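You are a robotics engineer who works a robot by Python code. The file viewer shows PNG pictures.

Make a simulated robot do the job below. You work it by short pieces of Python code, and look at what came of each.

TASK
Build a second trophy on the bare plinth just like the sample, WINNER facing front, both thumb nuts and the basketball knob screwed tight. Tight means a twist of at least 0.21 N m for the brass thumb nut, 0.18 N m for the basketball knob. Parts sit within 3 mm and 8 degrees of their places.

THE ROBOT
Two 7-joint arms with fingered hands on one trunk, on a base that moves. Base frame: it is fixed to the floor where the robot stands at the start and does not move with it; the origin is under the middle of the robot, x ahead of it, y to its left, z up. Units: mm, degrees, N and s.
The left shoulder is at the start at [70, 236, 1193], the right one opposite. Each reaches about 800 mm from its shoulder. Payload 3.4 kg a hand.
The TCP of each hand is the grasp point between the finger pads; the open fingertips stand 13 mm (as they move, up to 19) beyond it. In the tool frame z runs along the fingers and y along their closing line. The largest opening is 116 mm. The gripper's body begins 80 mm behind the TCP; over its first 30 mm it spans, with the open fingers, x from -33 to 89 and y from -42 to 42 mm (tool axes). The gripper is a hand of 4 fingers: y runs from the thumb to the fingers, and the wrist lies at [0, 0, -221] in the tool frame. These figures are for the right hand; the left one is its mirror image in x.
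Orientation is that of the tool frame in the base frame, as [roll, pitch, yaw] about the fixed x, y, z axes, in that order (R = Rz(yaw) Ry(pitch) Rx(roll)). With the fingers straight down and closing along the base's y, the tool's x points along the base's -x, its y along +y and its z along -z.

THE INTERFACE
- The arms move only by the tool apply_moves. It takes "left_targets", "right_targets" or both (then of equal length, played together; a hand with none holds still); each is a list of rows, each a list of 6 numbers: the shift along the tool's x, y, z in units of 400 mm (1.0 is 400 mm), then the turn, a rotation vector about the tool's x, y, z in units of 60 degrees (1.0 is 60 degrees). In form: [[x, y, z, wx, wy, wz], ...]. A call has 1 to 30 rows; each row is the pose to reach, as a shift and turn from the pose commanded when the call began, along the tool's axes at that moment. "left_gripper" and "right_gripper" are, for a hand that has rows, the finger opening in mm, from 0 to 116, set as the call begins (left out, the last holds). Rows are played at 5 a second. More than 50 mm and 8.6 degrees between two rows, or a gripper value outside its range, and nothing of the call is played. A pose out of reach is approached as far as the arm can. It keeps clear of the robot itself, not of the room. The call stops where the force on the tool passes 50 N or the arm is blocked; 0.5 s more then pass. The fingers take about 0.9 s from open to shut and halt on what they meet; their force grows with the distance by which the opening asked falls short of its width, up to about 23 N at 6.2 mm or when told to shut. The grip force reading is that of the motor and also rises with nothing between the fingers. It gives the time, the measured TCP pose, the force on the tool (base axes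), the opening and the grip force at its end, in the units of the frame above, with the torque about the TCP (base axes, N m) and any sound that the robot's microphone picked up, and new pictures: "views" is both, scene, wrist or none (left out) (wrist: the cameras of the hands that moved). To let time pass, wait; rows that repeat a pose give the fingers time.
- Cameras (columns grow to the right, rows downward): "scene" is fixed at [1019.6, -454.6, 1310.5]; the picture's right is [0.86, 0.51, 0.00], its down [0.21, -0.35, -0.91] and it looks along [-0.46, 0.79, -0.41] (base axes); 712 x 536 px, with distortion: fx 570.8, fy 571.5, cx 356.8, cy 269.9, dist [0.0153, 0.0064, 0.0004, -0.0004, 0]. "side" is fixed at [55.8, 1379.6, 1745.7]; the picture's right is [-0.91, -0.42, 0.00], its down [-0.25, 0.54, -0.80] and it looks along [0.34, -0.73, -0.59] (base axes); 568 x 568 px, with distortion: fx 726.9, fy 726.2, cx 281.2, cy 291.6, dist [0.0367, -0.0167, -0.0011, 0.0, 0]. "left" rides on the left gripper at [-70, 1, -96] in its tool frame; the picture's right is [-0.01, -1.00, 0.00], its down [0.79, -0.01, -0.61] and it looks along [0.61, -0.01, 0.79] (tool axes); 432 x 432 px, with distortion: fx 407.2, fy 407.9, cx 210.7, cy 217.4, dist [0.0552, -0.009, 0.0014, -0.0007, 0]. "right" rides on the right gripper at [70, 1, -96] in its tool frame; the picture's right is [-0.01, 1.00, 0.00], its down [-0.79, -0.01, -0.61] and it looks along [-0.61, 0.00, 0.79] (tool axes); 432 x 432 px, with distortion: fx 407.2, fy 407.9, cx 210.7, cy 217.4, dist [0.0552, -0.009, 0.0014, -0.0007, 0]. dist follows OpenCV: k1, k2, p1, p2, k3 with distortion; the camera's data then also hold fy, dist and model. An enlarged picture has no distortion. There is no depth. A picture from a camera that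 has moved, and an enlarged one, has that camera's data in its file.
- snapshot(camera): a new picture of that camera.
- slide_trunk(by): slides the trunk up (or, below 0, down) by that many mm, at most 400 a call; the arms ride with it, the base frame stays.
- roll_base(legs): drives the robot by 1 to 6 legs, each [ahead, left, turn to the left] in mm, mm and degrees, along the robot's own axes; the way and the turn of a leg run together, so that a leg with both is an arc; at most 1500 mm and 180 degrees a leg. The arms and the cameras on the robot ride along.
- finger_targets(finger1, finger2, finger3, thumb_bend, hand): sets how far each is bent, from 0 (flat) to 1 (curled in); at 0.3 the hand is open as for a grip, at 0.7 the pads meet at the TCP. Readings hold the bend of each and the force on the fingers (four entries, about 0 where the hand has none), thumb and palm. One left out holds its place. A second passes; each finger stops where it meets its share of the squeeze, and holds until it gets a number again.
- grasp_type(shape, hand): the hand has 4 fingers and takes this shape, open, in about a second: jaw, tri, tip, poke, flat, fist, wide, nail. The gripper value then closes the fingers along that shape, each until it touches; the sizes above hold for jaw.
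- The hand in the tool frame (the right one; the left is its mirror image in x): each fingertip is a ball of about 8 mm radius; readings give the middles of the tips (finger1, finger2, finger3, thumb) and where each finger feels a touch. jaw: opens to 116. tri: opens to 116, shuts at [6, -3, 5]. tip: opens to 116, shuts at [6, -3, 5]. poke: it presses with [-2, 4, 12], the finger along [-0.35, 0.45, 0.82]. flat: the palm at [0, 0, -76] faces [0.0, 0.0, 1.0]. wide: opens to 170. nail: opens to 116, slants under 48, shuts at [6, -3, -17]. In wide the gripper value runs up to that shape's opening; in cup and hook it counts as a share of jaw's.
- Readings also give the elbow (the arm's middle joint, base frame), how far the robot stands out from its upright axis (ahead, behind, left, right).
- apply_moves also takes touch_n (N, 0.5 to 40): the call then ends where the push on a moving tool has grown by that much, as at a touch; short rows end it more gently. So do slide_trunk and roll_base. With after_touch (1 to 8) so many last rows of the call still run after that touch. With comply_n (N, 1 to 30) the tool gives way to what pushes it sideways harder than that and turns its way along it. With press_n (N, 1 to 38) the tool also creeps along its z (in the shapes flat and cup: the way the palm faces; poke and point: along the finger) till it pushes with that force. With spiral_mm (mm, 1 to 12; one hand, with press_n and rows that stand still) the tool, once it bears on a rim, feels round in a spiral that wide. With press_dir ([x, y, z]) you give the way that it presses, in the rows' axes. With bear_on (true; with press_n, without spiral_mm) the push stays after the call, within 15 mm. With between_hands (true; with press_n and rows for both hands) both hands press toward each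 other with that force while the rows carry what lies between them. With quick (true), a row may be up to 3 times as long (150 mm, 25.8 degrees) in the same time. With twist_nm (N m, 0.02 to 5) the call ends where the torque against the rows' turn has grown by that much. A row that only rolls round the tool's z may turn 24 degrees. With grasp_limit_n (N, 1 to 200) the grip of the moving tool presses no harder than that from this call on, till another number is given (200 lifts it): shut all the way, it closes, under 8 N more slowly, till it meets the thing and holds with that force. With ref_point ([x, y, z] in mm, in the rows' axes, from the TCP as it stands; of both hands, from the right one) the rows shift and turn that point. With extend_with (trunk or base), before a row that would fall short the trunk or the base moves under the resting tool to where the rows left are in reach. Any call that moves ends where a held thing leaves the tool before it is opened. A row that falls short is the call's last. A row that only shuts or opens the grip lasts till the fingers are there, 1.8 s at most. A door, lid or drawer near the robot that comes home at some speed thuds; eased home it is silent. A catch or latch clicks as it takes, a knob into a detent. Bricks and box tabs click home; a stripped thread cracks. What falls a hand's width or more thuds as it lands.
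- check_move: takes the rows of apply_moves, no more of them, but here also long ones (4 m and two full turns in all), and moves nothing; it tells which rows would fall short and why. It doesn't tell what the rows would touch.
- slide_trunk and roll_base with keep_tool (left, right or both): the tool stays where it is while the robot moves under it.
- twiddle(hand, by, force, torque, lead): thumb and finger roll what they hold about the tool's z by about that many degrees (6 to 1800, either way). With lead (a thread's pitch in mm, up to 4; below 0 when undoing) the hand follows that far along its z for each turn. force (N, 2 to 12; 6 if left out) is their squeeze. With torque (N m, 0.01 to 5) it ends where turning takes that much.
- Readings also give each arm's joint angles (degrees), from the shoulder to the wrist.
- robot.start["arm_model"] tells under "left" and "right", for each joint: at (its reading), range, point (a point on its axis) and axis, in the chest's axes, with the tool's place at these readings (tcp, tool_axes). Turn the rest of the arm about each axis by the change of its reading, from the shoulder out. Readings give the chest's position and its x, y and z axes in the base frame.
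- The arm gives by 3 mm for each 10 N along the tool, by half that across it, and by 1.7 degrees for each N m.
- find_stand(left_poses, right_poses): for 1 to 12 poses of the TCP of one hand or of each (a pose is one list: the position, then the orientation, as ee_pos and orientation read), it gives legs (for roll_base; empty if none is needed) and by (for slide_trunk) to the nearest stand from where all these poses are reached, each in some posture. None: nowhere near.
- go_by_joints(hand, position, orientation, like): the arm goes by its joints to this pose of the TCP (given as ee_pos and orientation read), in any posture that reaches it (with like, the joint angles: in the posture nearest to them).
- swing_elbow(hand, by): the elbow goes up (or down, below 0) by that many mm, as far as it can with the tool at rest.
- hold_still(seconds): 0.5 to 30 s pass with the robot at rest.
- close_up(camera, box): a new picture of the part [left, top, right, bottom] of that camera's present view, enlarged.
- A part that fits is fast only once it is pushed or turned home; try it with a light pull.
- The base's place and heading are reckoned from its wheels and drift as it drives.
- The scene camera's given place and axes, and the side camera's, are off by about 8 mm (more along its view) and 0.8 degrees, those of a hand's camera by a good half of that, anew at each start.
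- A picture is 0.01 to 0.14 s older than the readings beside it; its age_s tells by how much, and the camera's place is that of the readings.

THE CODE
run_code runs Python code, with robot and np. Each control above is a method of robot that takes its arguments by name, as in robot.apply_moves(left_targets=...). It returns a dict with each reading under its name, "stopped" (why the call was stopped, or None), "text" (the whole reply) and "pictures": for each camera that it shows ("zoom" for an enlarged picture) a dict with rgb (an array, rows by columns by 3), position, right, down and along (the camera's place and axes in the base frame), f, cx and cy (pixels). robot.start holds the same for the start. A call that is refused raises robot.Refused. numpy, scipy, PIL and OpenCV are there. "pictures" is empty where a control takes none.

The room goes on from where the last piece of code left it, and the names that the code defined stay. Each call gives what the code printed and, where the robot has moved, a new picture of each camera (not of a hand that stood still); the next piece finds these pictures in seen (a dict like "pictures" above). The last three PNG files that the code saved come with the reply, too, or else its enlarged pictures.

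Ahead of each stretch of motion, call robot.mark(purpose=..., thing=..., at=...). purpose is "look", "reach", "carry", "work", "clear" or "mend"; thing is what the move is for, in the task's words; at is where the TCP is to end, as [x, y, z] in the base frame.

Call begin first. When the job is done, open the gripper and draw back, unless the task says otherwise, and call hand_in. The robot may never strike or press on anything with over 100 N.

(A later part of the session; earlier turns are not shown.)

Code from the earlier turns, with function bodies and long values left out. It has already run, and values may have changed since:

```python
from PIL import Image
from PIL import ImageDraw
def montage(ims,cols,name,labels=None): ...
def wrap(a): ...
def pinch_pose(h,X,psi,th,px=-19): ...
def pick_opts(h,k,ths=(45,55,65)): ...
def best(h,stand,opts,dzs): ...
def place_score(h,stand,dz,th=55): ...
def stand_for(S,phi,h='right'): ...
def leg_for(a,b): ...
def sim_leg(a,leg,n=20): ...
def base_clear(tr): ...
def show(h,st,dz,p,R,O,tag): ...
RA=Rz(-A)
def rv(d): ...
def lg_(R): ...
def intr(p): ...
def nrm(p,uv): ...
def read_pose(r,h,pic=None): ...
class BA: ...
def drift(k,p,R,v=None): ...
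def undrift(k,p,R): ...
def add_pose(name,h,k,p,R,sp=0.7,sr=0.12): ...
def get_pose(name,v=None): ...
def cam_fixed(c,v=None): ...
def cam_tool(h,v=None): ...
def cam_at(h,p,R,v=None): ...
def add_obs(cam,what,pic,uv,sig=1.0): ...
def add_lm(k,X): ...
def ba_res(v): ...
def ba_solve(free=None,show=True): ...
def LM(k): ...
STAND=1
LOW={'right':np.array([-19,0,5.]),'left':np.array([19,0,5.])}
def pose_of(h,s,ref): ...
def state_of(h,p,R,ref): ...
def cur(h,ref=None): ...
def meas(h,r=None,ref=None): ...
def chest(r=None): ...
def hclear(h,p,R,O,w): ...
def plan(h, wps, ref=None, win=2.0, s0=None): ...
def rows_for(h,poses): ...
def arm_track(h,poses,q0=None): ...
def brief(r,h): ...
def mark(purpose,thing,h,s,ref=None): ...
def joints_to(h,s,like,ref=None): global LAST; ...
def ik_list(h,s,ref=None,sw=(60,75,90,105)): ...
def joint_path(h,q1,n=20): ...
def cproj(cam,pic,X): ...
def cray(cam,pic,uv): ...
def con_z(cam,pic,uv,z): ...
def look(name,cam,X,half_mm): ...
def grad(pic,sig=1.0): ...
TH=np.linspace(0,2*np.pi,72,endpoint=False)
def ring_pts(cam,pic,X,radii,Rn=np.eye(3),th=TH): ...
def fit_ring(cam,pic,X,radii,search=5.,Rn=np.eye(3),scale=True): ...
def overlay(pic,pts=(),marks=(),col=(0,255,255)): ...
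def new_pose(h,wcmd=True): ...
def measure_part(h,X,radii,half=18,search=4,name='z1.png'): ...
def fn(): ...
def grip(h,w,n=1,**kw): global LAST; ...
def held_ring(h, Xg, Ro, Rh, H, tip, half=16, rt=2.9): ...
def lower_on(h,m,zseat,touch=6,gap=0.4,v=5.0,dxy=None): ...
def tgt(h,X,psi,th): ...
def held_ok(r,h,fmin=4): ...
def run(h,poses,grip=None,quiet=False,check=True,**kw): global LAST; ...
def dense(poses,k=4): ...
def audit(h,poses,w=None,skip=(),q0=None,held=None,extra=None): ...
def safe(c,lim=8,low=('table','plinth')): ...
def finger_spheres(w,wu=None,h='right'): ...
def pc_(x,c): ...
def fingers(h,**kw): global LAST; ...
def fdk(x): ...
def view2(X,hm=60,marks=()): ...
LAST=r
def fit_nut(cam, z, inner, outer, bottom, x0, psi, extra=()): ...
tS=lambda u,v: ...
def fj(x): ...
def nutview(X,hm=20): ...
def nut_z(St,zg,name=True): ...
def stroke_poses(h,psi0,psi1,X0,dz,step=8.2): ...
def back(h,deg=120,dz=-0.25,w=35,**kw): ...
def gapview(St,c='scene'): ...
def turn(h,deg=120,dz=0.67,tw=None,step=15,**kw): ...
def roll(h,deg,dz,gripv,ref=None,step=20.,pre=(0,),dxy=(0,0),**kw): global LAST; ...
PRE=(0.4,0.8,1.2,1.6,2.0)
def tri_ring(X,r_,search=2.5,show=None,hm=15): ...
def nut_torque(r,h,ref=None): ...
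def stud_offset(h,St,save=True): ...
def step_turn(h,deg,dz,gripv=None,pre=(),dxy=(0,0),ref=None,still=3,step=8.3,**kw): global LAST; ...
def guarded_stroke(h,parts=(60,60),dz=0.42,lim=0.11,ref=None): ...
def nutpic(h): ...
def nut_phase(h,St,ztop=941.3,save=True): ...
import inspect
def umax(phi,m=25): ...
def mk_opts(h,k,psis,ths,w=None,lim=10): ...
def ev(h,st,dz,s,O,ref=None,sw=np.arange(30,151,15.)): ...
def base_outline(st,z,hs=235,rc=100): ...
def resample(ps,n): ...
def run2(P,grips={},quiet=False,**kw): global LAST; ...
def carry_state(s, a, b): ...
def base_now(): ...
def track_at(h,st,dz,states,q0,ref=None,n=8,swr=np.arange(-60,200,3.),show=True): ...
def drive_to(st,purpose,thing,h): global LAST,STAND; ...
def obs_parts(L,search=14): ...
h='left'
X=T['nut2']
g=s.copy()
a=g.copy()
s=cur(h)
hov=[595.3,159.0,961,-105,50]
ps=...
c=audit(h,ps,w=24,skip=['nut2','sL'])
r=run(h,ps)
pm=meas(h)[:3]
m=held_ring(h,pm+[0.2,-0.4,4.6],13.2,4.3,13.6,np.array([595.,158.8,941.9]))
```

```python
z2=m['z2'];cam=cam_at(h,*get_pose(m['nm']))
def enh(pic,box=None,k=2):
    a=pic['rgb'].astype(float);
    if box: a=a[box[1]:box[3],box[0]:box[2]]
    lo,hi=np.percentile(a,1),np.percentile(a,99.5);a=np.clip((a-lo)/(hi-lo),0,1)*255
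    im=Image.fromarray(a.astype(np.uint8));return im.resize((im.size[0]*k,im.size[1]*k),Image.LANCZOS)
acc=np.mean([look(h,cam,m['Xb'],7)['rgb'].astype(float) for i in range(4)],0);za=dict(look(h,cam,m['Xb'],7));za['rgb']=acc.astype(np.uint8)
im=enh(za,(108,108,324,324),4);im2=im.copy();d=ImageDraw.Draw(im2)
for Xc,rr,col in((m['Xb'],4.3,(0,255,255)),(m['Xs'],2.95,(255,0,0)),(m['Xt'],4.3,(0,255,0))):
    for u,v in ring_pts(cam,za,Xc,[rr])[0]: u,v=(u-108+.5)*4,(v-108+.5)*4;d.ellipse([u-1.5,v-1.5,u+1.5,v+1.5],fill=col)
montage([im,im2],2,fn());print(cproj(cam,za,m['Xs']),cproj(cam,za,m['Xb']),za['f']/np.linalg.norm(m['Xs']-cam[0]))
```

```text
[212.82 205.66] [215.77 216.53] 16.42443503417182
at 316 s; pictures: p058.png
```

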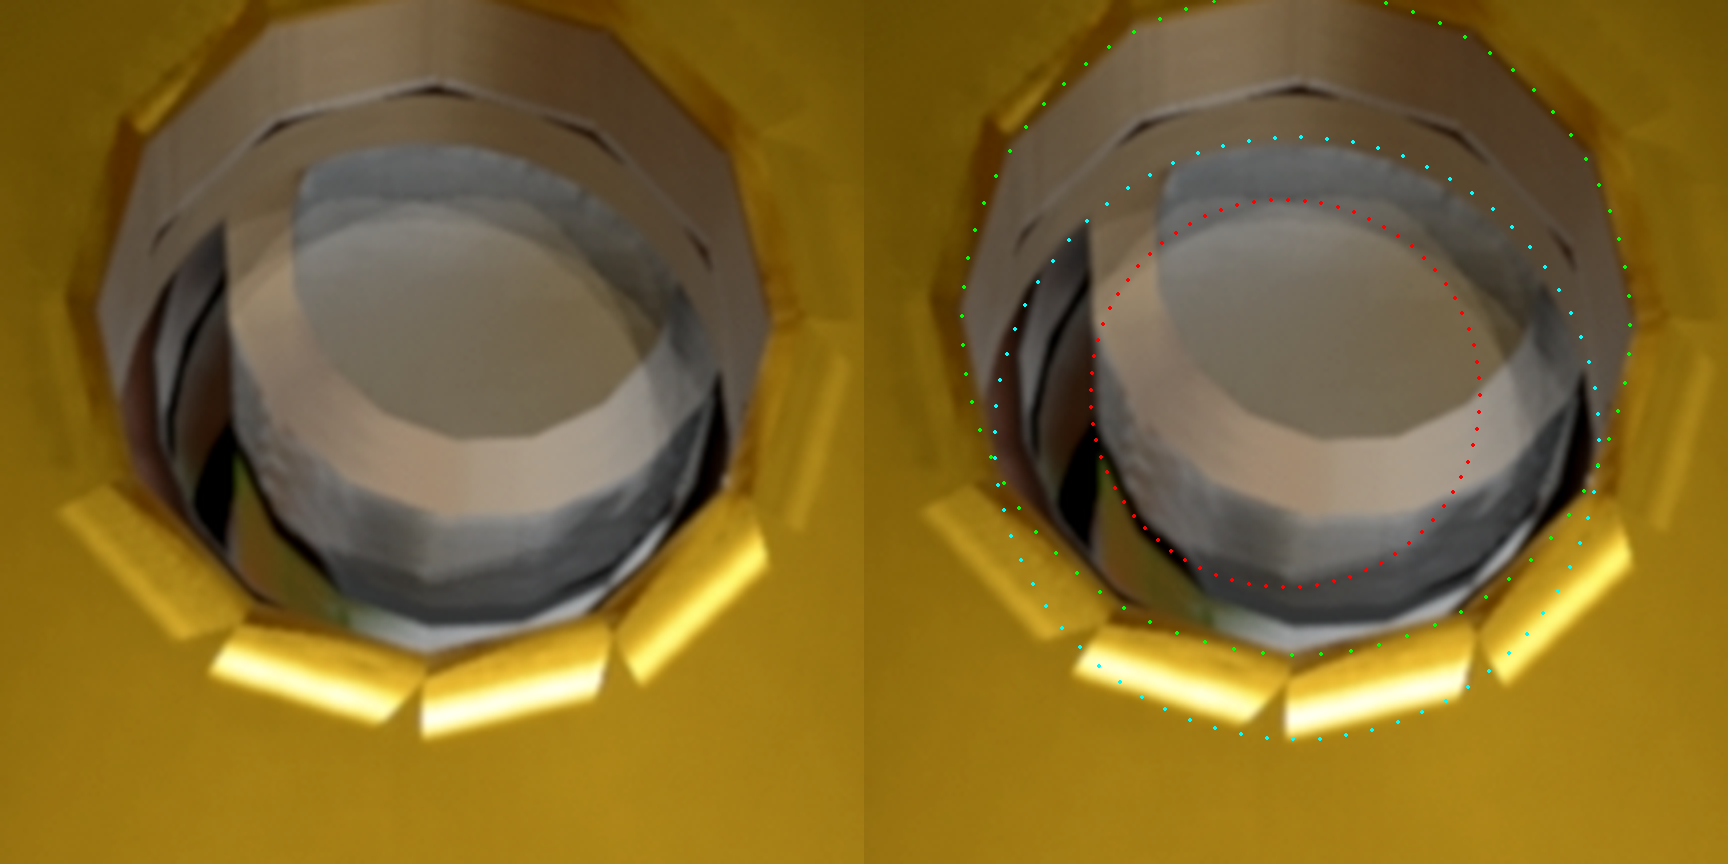

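```python
Xs=con_z(cam,za,(230.0,169.3),941.9);Xb=con_z(cam,za,(108+433/4-.5,108+438/4-.5),m['Xb'][2]);print(Xs,Xb,Xs-Xb)
s=cur(h);a=s.copy();a[:2]+=(Xs-Xb)[:2];a[2]-=5.5
r=run(h,plan(h,[(a,5)],win=0.8),touch_n=5)
pm=meas(h)[:3];m=held_ring(h,pm+[0.6,-0.1,4.6],13.2,4.3,13.6,Xs)
cam=cam_at(h,*get_pose(m['nm']));za=look(h,cam,m['Xb'],7);im=enh(za,(108,108,324,324),4);d=ImageDraw.Draw(im)
for Xc,rr,col in((m['Xb'],4.3,(0,255,255)),(np.r_[m['Xb'][:2],941.9],2.95,(255,0,0)),(m['Xt'],4.3,(0,255,0))):
    for u,v in ring_pts(cam,za,Xc,[rr])[0]: u,v=(u-108+.5)*4,(v-108+.5)*4;d.ellipse([u-1.5,v-1.5,u+1.5,v+1.5],fill=col)
im.save(fn())
```

```text
[596.15 158.01 941.9 ] [598.12 161.67 950.71] [-1.97 -3.66 -8.81]
t 319.0 stopped: None | meas [ 594.63  158.41  955.61 -104.85   49.9    -0.45] | meas-cmd [ 1.3   3.07  0.11  0.15 -0.1  -0.45] 
  F [ 0.74  0.65 -0.2 ] Tq [-0.01  0.    0.01] w 6.5 gf 13.4 ff [0.0, 12.3, 12.2, 0.1, 0.1, 0.0] 
  q [96.1, 97.0, -111.3, 129.6, -64.0, 38.6, -139.0] elbow [ 539.68  604.25 1176.8 ] chest z 1191.4
  > left joints allow a turn about the tool's z of: [30.0, -310.0]
top [595.83 158.78 960.21] [13.13  4.71] [0.29 0.32] 
bottom [595.48 158.12 946.61] [4.26] [0.56] 
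tip [595.26 158.52 941.9 ] [3.37] [0.43] model tip [596.15 158.01 941.9 ] 
tip-bottom [-0.22  0.39 -4.71] top-bottom [ 0.35  0.66 13.6 ] top-pinch [0.87 0.41 4.59]
at 320 s; pictures: scene, left, side, p059.png, p060.png
```

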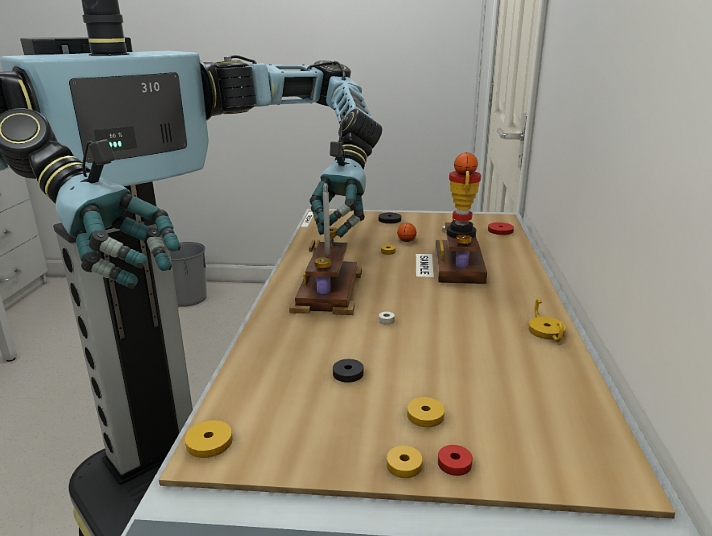

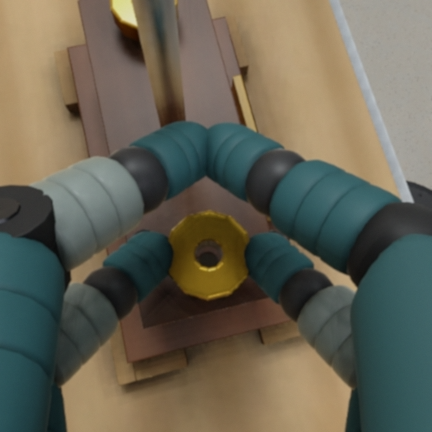

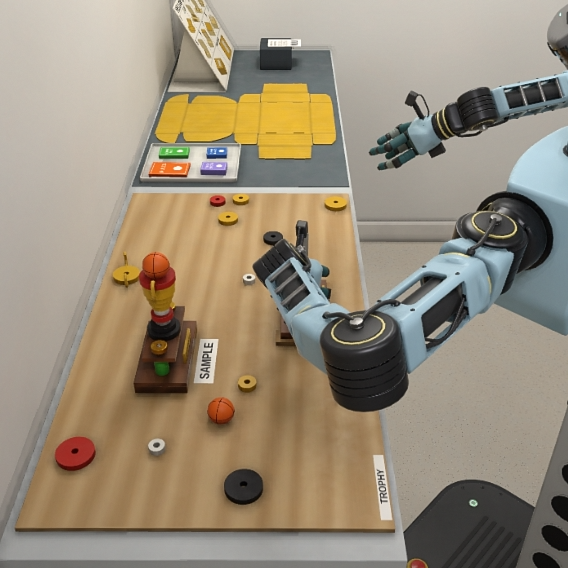

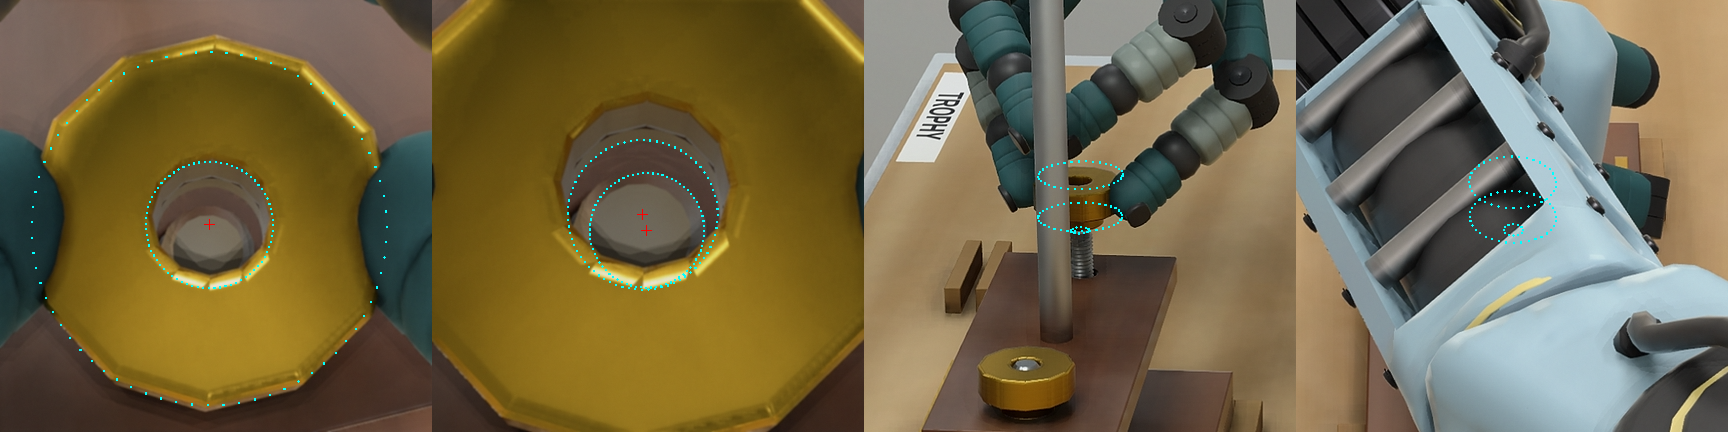

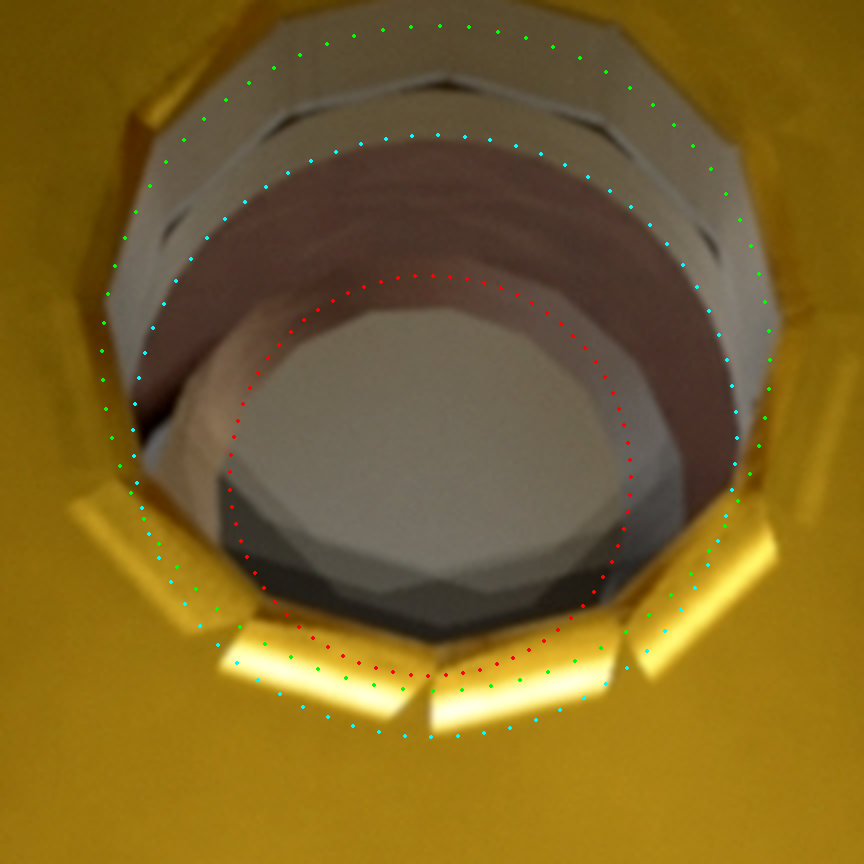

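```python
s=cur(h);a=s.copy();a[:2]+=[0.3,0.55];a[2]-=2;b=a.copy();b[2]=s[2]-14.2
ps=plan(h,[(a,3),(b,3)],win=0.5);c=audit(h,ps,w=24,skip=['nut2','sL'])
r=run(h,ps,touch_n=4)
print('dz',meas(h)[2]-pm[2])
montage([gapview(np.array([596,158.5])),nutpic(h)],2,fn())
```

```text
rows 6 hand: deck 7.3 (row 5.0), rod 14.0 (row 0.0), plate 38.1 (row 5.0), plinth 51.0 (row 5.0), sR 64.4 (row 5.0)
  arm clear 139, joint margin 15, D 300..303, end q [  97.   96. -115.  129.  -64.   36. -141.] sw 96.0
t 324.5 stopped: stopped in row 6 (left hand): the force on the tool changed by as much as was asked; the commanded pose now lies on the row's line, as far along as the tool got | meas [ 595.46  158.31  942.44 -104.85   49.7    -0.45] | meas-cmd [ 1.82  2.42  0.86  0.15 -0.3  -0.45] 
  F [-0.01  0.45  2.3 ] Tq [0.04 0.   0.  ] w 6.5 gf 14.1 ff [0.0, 13.0, 13.3, 0.0, 0.1, 0.1] 
  q [94.6, 96.2, -112.4, 128.8, -64.0, 36.6, -140.8] elbow [ 544.77  599.79 1181.1 ] chest z 1191.4
  > left joints allow a turn about the tool's z of: [30.0, -310.0]
  > stopped in row 6 (left hand): the force on the tool changed by as much as was asked; the commanded pose now lies on the row's line, as far along as the tool got
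dz -13.170521400634811
at 325 s; pictures: scene, left, side, p061.png
```

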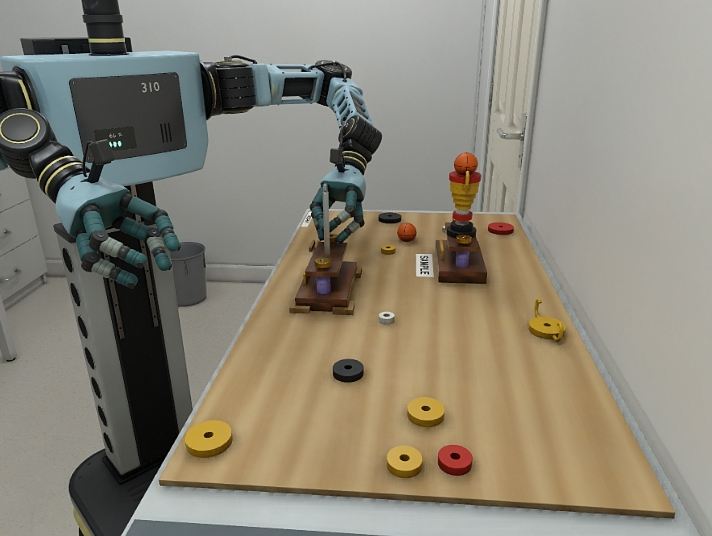

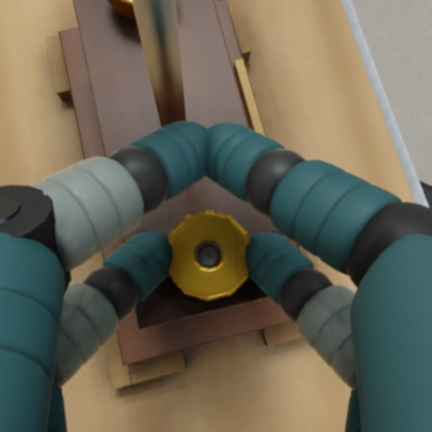

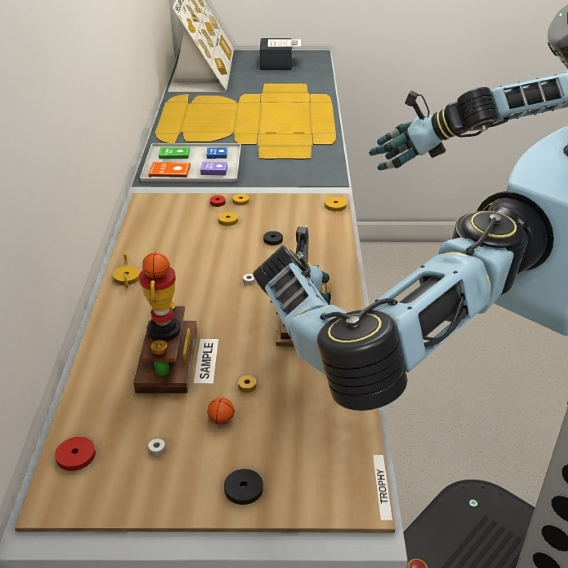

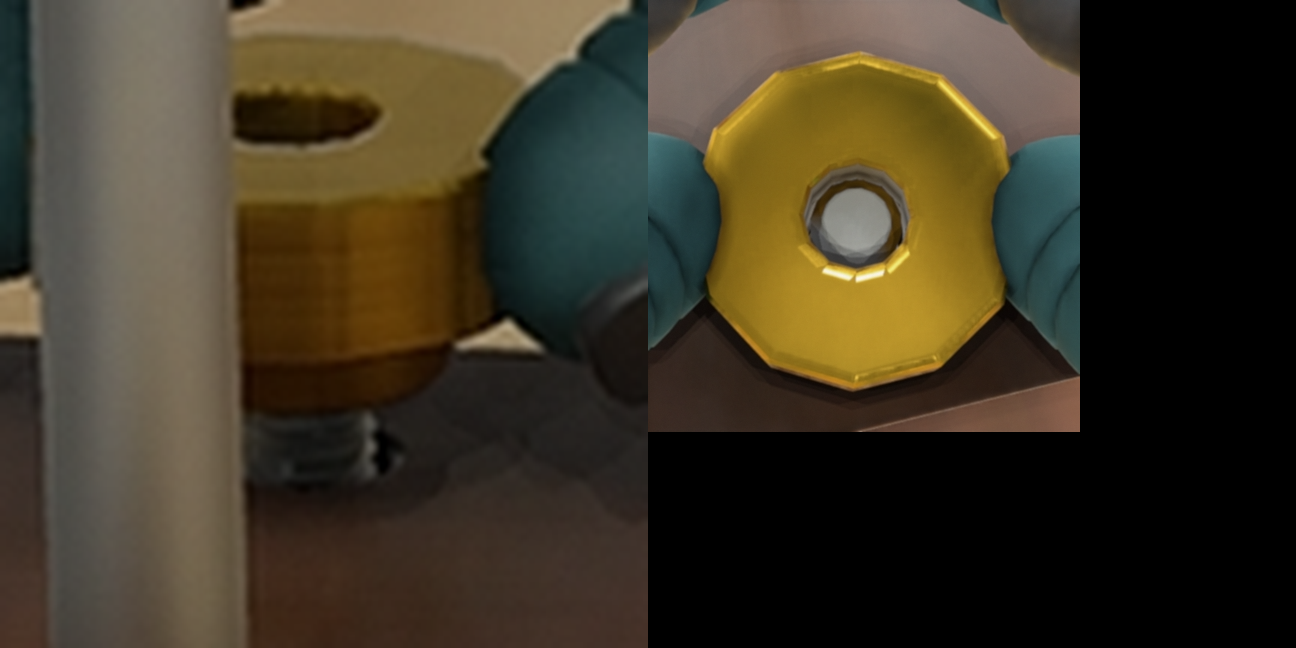

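```python
src=inspect.getsource(plan).replace('def plan(h,wps,ref=None,win=2.0,s0=None):','def plan(h,wps,ref=None,win=2.0,s0=None,am=8.2):').replace('ang_/8.2','ang_/am');exec(src)
SLn=np.array([595.9,158.4,941.9])
def rod_obs(X=(595.8,103.6)): return {'rod':('c',X[0],X[1],5,1060)}
for psi in(20,25,30,145,150,155):
    print(psi,[round(hclear(h,*pose_of(h,[595.9,158.4,940,psi,0],LOW[h]),rod_obs(),w)[0],1) for w in(24,35)],end='; ')
s=cur(h);print(s)
off=np.array([1.2,2.0,0.3])
ps=[pose_of(h,s+[0,0,dz,0,0,0],LOW[h]) for dz in(0.2,0.5)]+plan(h,[([s[0]+3,s[1]+14,s[2]+22,-105,48],14),([612,222,978,-75,5],40),([604,200,972,10,0],40),([596,160,960,95,0],40),([594.7,156.4,957,147,0],40)],win=2,am=15)
c=audit(h,ps,w=35,skip=['nut2','sL'],extra={'n2':('c',595.9,158.4,13.7,947),**rod_obs()})
print([x[0].round().tolist() for x in arm_track(h,ps)[::4]])
print(robot.check_move(left_targets=rows_for(h,ps))['text'])
```

```text
20 [np.float64(1.0), np.float64(0.9)]; 25 [np.float64(5.3), np.float64(5.4)]; 30 [np.float64(9.6), np.float64(9.9)]; 145 [np.float64(13.7), np.float64(14.2)]; 150 [np.float64(9.4), np.float64(9.7)]; 155 [np.float64(5.1), np.float64(5.2)]; [ 593.63  155.89  941.58 -105.     50.      0.  ]
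rows 25 hand: n2 2.1 (row 2.2), deck 7.8 (row 0.0), rod 12.9 (row 24.0), plate 37.9 (row 0.0), plinth 51.5 (row 0.0)
  arm clear 85, joint margin 8, D 272..325, end q [ 102.   65. -104.  126.  -88.   84.  160.] sw 96.0
[[97.0, 96.0, -115.0, 128.0, -64.0, 36.0, -141.0], [96.0, 99.0, -108.0, 132.0, -71.0, 43.0, -130.0], [120.0, 77.0, -119.0, 129.0, -87.0, 80.0, -67.0], [111.0, 73.0, -111.0, 124.0, -87.0, 86.0, -10.0], [108.0, 72.0, -109.0, 124.0, -87.0, 85.0, 50.0], [103.0, 67.0, -106.0, 126.0, -88.0, 84.0, 114.0], [102.0, 65.0, -104.0, 126.0, -88.0, 84.0, 160.0]]
left hand would fall short: row 19, 20, 21, 22, 23, 24, 25 (row 19: joint 4 at its end (1 is at the shoulder); short by 7.0 mm and 285.0 degrees; another posture of the arm reaches the last pose; with extend_with the robot looks for a place from which the rows are in reach)
left fingertips at the last pose, as now bent (base frame): [[437.0, 404.0, 959.0], [473.0, 387.0, 959.0], [478.0, 424.0, 959.0], [439.0, 415.0, 959.0]]
at 327 s; pictures: scene, side
```

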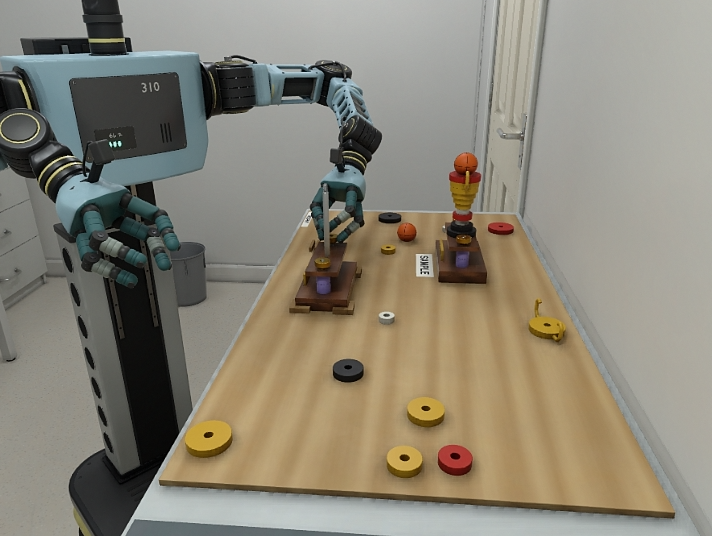

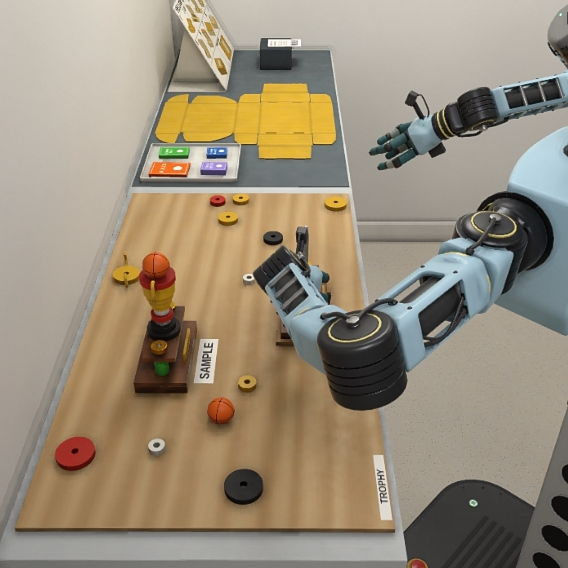

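```python
ps=[pose_of(h,s+[0,0,dz,0,0,0],LOW[h]) for dz in(0.2,0.5)]+plan(h,[([s[0]+3,s[1]+14,s[2]+22,-105,48],14),([612,220,978,-75,5],40),([602,190,972,0,0],40),([594.7,156.6,958,50,0],30)],win=2,am=15)
c=audit(h,ps,w=35,skip=['nut2','sL'],extra={'n2':('c',595.9,158.4,13.7,947),**rod_obs()})
assert c['rod']>8
mark('reach','second brass thumb nut',h,[595.9,158.4,942,150,0])
r=run(h,ps,grip=35,quick=True)
Xs,pin=stud_offset(h,SLn)
```

```text
rows 18 hand: n2 2.1 (row 2.2), deck 7.8 (row 0.0), rod 12.9 (row 13.5), plate 37.9 (row 0.0), plinth 51.5 (row 0.0)
  arm clear 88, joint margin 9, D 274..333, end q [ 119.   63. -124.  122.  -83.   77.   56.] sw 105.0
t 331.4 stopped: None | meas [596.56 158.38 960.07  49.78   0.     0.3 ] | meas-cmd [ 1.86  1.78  2.07 -0.22  0.    0.3 ] 
  F [-0.44 -0.24 -0.3 ] Tq [ 0.01 -0.02  0.  ] w 36.1 gf 0.0 ff [0.0, 0.0, 0.0, 0.0, 0.1, 0.0] 
  q [101.1, 67.0, -102.2, 122.2, -87.2, 86.2, 57.0] elbow [ 621.2   487.02 1206.2 ] chest z 1186.9
  > left joints allow a turn about the tool's z of: [230.0, -110.0]
stud tip [591.23 157.34 941.9 ] [2.82] [0.43] nut top [592.01 156.66 944.8 ] pinch [595.92 157.94 960.17] cmd [594.7 156.6 958. ] stud-pinch [ -4.7   -0.6  -18.27]
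at 331 s; pictures: scene, left, side, p062.png
```

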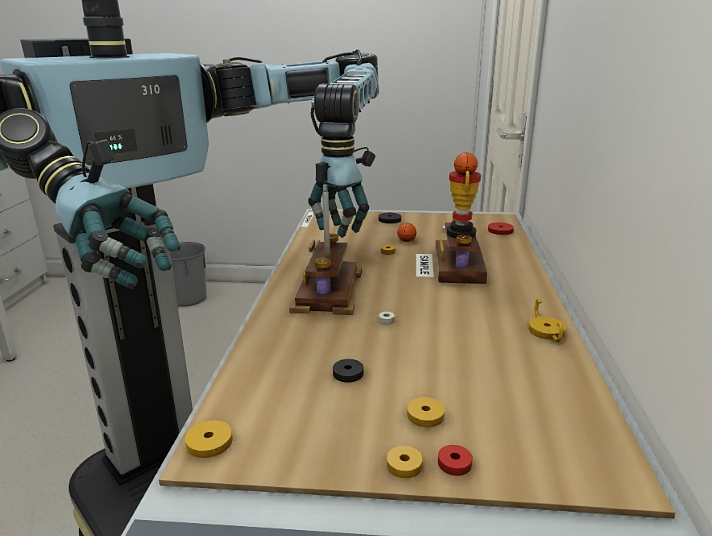

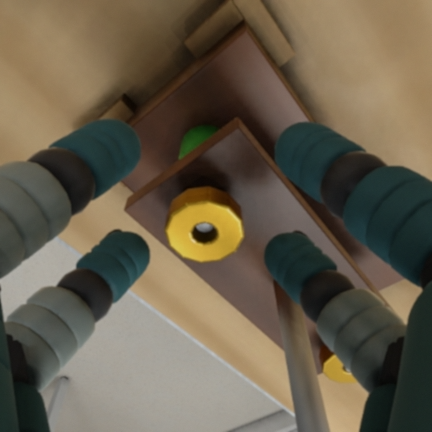

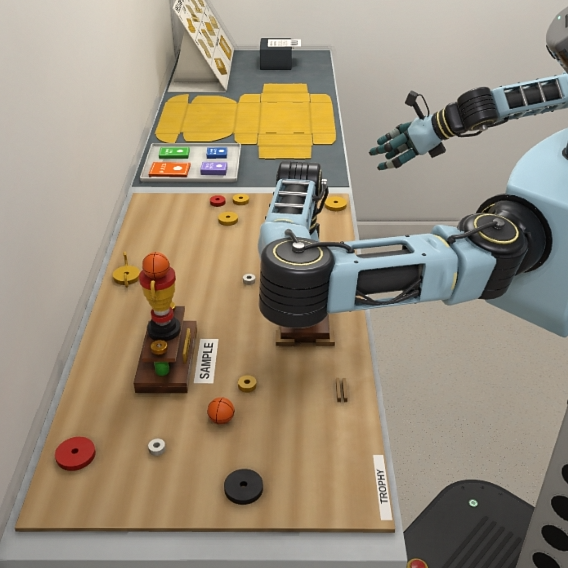

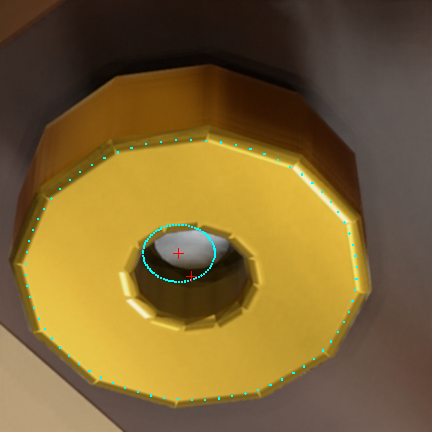

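```python
def nut_top(h,X,save=True):
    nm,pic=new_pose(h);pt,Rt=get_pose(nm);cam=cam_at(h,pt,Rt);pin=pt+Rt@LOW[h];z=look(h,cam,X,19)
    f=fit_ring(cam,z,X,[13.1,4.7],5,scale=False);Xo=con_z(cam,z,f['uv'],X[2])
    if save: overlay(z,f['pts'],[f['uv']]).save(fn())
    print('nut',Xo,f['radii'],f['ok'],'pinch',pin,'nut-pinch',Xo-pin,'cmd',cur(h)[:4]);return Xo,pin
Xo,pin=nut_top(h,np.array([594,158,946.8]))
Xo=nut_z([595,158.5],946.8)
for hh in('left',):
    ft=np.array(LAST[hh+'_fingertips']);p,R=drift(STAND,*read_pose(LAST,hh));cs=cam_fixed('scene');zz=look('scene',cs,np.array([596,158,955.]),40)
    im=overlay(zz,np.concatenate([cproj(cs,zz,p+R@t)+8*zz['f']/np.linalg.norm(p-cs[0])*np.c_[np.cos(TH),np.sin(TH)] for t in ft]));im.resize((1424,1072),Image.LANCZOS).crop((300,150,1100,900)).save(fn())
```

```text
nut [592.96 157.54 946.8 ] [12.83  4.92] [0.38 0.57] pinch [595.92 157.94 960.17] nut-pinch [ -2.96  -0.4  -13.37] cmd [594.7 156.6 958.   50. ]
nut top [595.15 158.5  946.68] [0.86]
at 331 s; pictures: p063.png, p064.png, p065.png
```

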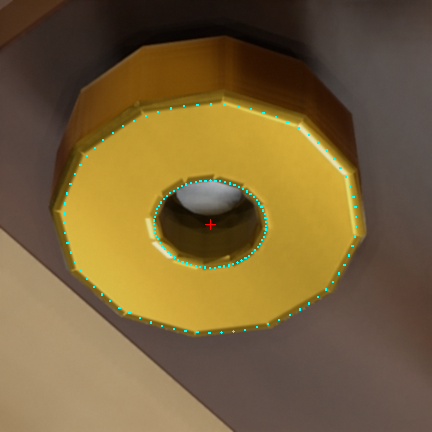

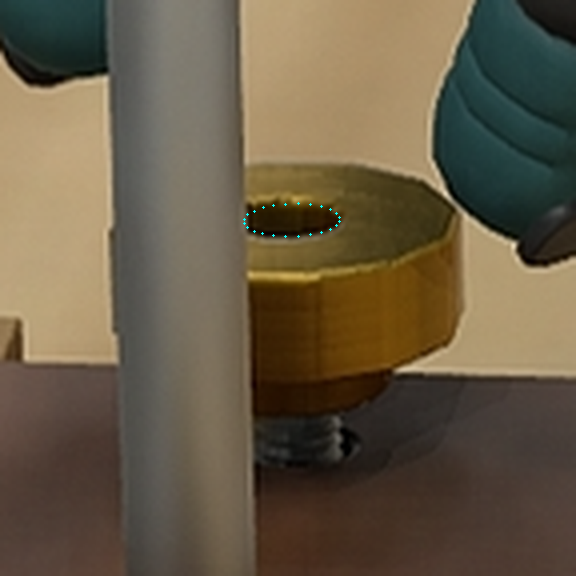

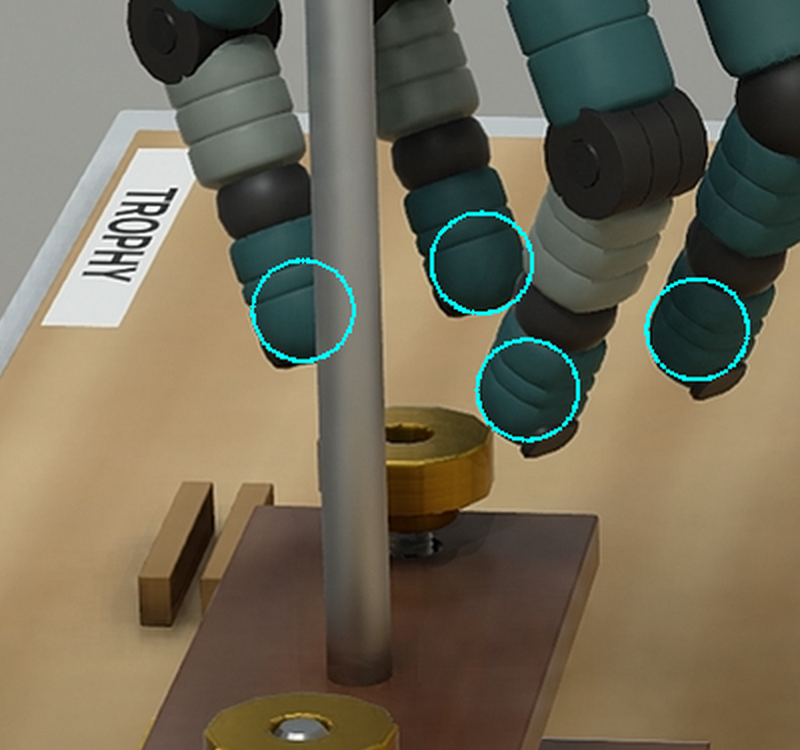

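```python
s=cur(h);g=s.copy();g[:3]+=[-2.0,-0.3,-17.8];g[3]=149
ps=plan(h,[(g,40)],win=1.2,am=18)
c=audit(h,ps,w=35,skip=['nut2','sL'],extra={'n2':('c',g[0],g[1],13.7,947),**rod_obs((594,102))})
r=run(h,ps,quick=True)
Xo,pin=nut_top(h,np.array([594,158,946.8]))
```

```text
rows 7 hand: n2 3.0 (row 2.8), deck 6.2 (row 6.0), rod 11.8 (row 6.0), plate 32.4 (row 6.0), plinth 49.9 (row 6.0)
  arm clear 71, joint margin 10, D 313..329, end q [ 100.   65. -105.  126.  -90.   83.  162.] sw 96.0
t 333.3 stopped: None | meas [593.27 158.44 942.13 148.88   0.1   -0.1 ] | meas-cmd [ 0.57  2.14  1.93 -0.12  0.1  -0.1 ] 
  F [ 0.09 -0.04 -1.1 ] Tq [ 0.04 -0.02  0.04] w 36.1 gf 0.1 ff [0.0, 0.0, 0.0, 0.0, 0.0, 0.0] 
  q [100.4, 65.2, -103.9, 127.0, -89.2, 83.9, 162.6] elbow [ 621.71  480.28 1201.3 ] chest z 1182.3
  > left joints allow a turn about the tool's z of: [330.0, -10.0]
nut [593.98 157.18 946.8 ] [13.4   4.56] [0.39 0.64] pinch [593.33 159.09 941.97] nut-pinch [ 0.65 -1.92  4.83] cmd [592.7 156.3 940.2 149. ]
at 333 s; pictures: scene, left, side, p066.png
```

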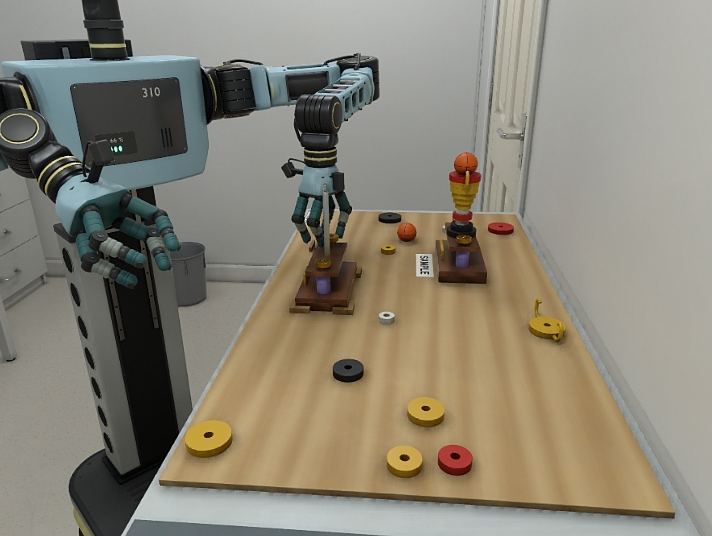

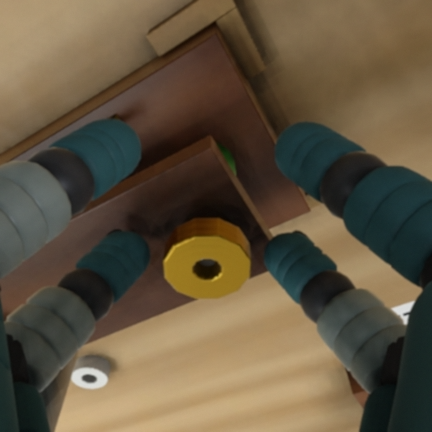

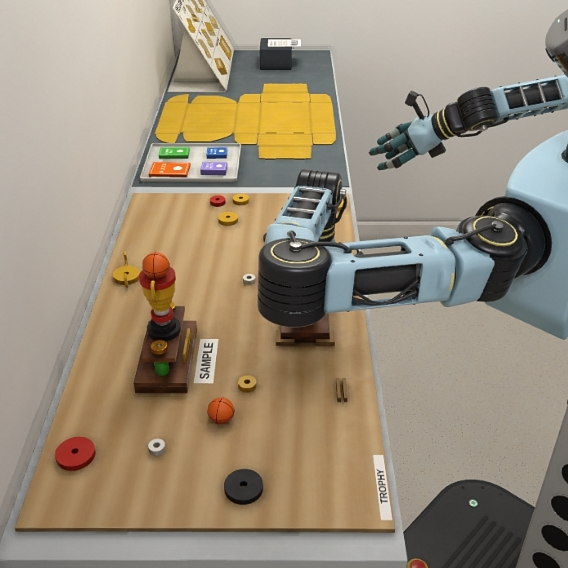

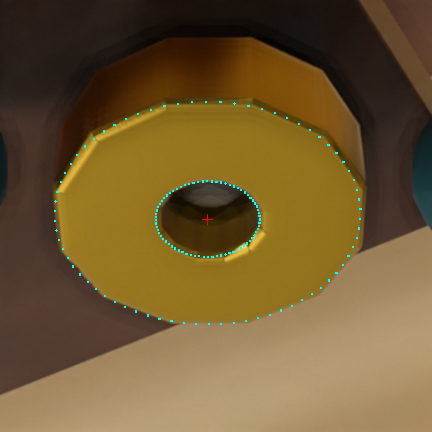

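```python
mark('work','second brass thumb nut',h,[593.2,155.3,936,30,0])
r=step_turn(h,119,0.8,gripv=0,pre=PRE,dxy=(0.5,-1.0),still=0,step=14,quick=True)
Xo,pin=nut_top(h,np.array([594,158,946.6]))
r=back(h,119)
Xo=nut_z([595,158.5],946.5)
```

```text
t 336.6 psi 30 F [-3.8   1.32 -0.5 ] axis torque -0.002 ff [0.0, 13.2, 10.7, 0.0, 0.1] m-c [ 0.17  1.32  2.1  -0.42]
nut [593.97 157.89 946.6 ] [13.15  4.79] [0.42 0.43] pinch [593.9  156.28 941.26] nut-pinch [0.06 1.6  5.34] cmd [593.2 155.3 939.4  30. ]
t 339.9 roll -119 F [-0.91  0.42 -0.3 ] Tq [-0.02  0.03 -0.01] ff [0.0, 0.0, 0.1, 0.0, 0.0] m-c [ 1.75  0.16  1.02 -0.02] 
nut top [595.66 158.5  946.17] [0.97]
at 340 s; pictures: scene, side, p067.png, p068.png
```

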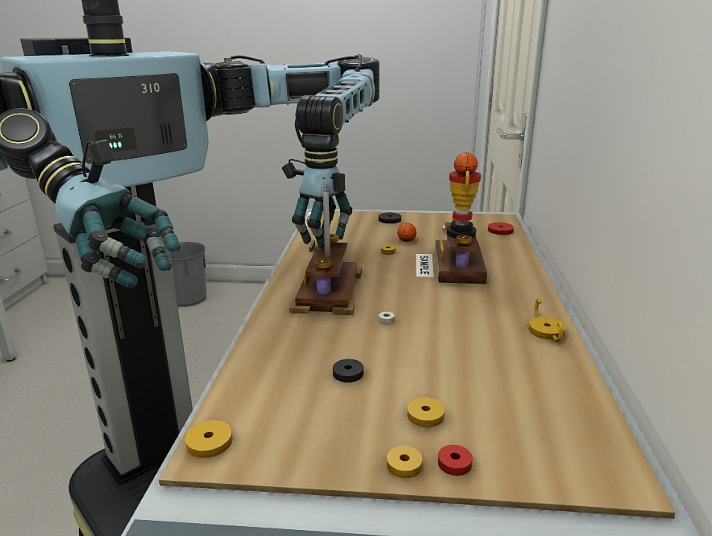

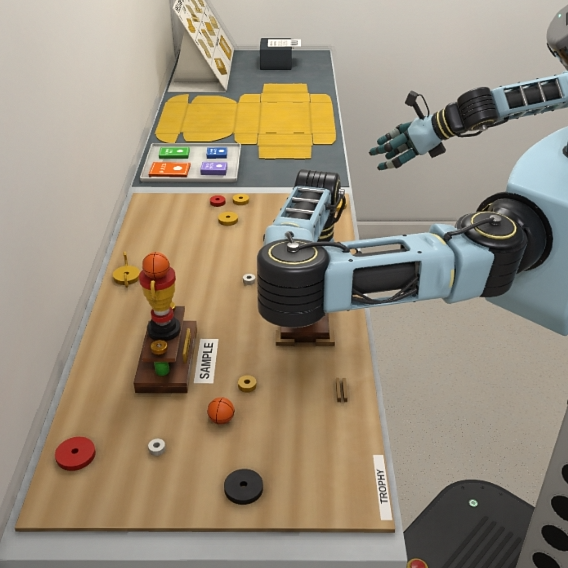

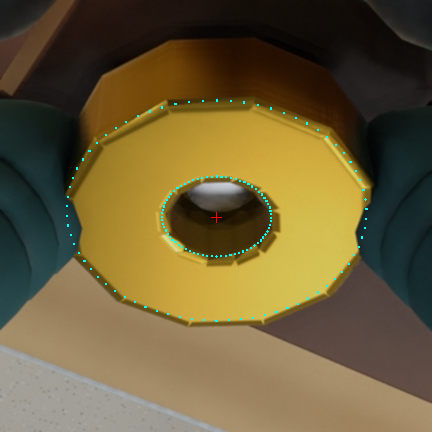

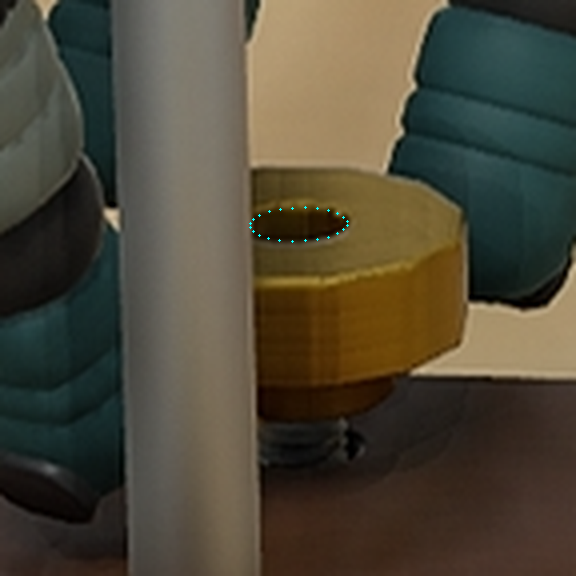

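```python
DXY=np.array([-0.7,0.3])
def cycle(h,n,dzt=0.6,dzb=-0.19,deg=119):
    global DXY
    for i in range(n):
        d=DXY.copy();r=turn(h,deg,dzt,pre=PRE,dxy=d,step=17);Fv=RA@np.array(r[h+'_wrist_force']);tq=nut_torque(r,h);print('   torque %.3f'%tq)
        if r['stopped'] or tq>0.08 or np.linalg.norm(Fv)>7: return r
        DXY=np.clip(DXY+0.1*Fv[:2],-1.6,1.6)
        r=back(h,deg,dzb,dxy=-d)
    return r
r=cycle(h,4)
Xo=nut_z([595,158.5],944.6);Xo,pin=nut_top(h,np.array([594,158,Xo[2]]));print(DXY)
```

```text
t 343.3 roll 119 F [ 0.05  1.3  -1.5 ] Tq [ 0.   -0.01  0.  ] ff [0.1, 13.1, 11.7, 0.0, 0.0] m-c [ 0.45  1.48  0.78 -0.22] 
   torque 0.021
t 346.1 roll -119 F [-0.3  -0.41 -0.3 ] Tq [ 0.02  0.   -0.01] ff [0.0, 0.0, 0.0, 0.0, 0.0] m-c [0.59 1.19 0.26 0.08] 
t 349.6 roll 119 F [-0.97 -0.65 -2.4 ] Tq [ 0.04 -0.03  0.04] ff [0.0, 11.6, 11.8, 0.0, 0.0] m-c [1.63 1.04 0.89 0.08] 
   torque 0.038
t 352.6 roll -119 F [-0.62 -0.38 -0.1 ] Tq [-0.03  0.03  0.  ] ff [0.1, 0.0, 0.1, 0.1, 0.0] m-c [ 0.9   1.82  1.34 -0.22] 
t 356.0 roll 119 F [-0.46 -1.22  0.8 ] Tq [-0.04 -0.    0.06] ff [0.0, 12.5, 13.5, 0.1, 0.1] m-c [ 0.61  2.11 -0.2  -0.02] 
   torque 0.044
t 359.0 roll -119 F [ 0.36 -0.17 -0.7 ] Tq [-0.04 -0.01  0.01] ff [0.0, 0.0, 0.0, 0.0, 0.1] m-c [1.31 1.78 1.08 0.18] 
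t 362.3 roll 119 F [ 0.51 -0.57 -2.1 ] Tq [ 0.05 -0.01  0.05] ff [0.1, 11.7, 11.9, 0.1, 0.1] m-c [ 0.59  2.19  0.21 -0.22] 
   torque 0.036
t 365.1 roll -119 F [ 0.73 -0.56 -0.8 ] Tq [-0.03  0.03  0.02] ff [0.0, 0.0, 0.0, 0.0, 0.0] m-c [ 1.31  2.28  2.19 -0.22] 
nut top [595.2  158.5  945.13] [0.86]
nut [594.67 156.72 945.13] [13.31  4.55] [0.44 0.61] pinch [594.06 157.35 940.23] nut-pinch [ 0.61 -0.63  4.91] cmd [593.2  155.3  938.01 149.  ]
[-0.79  0.19]
at 365 s; pictures: scene, side, p069.png, p070.png
```

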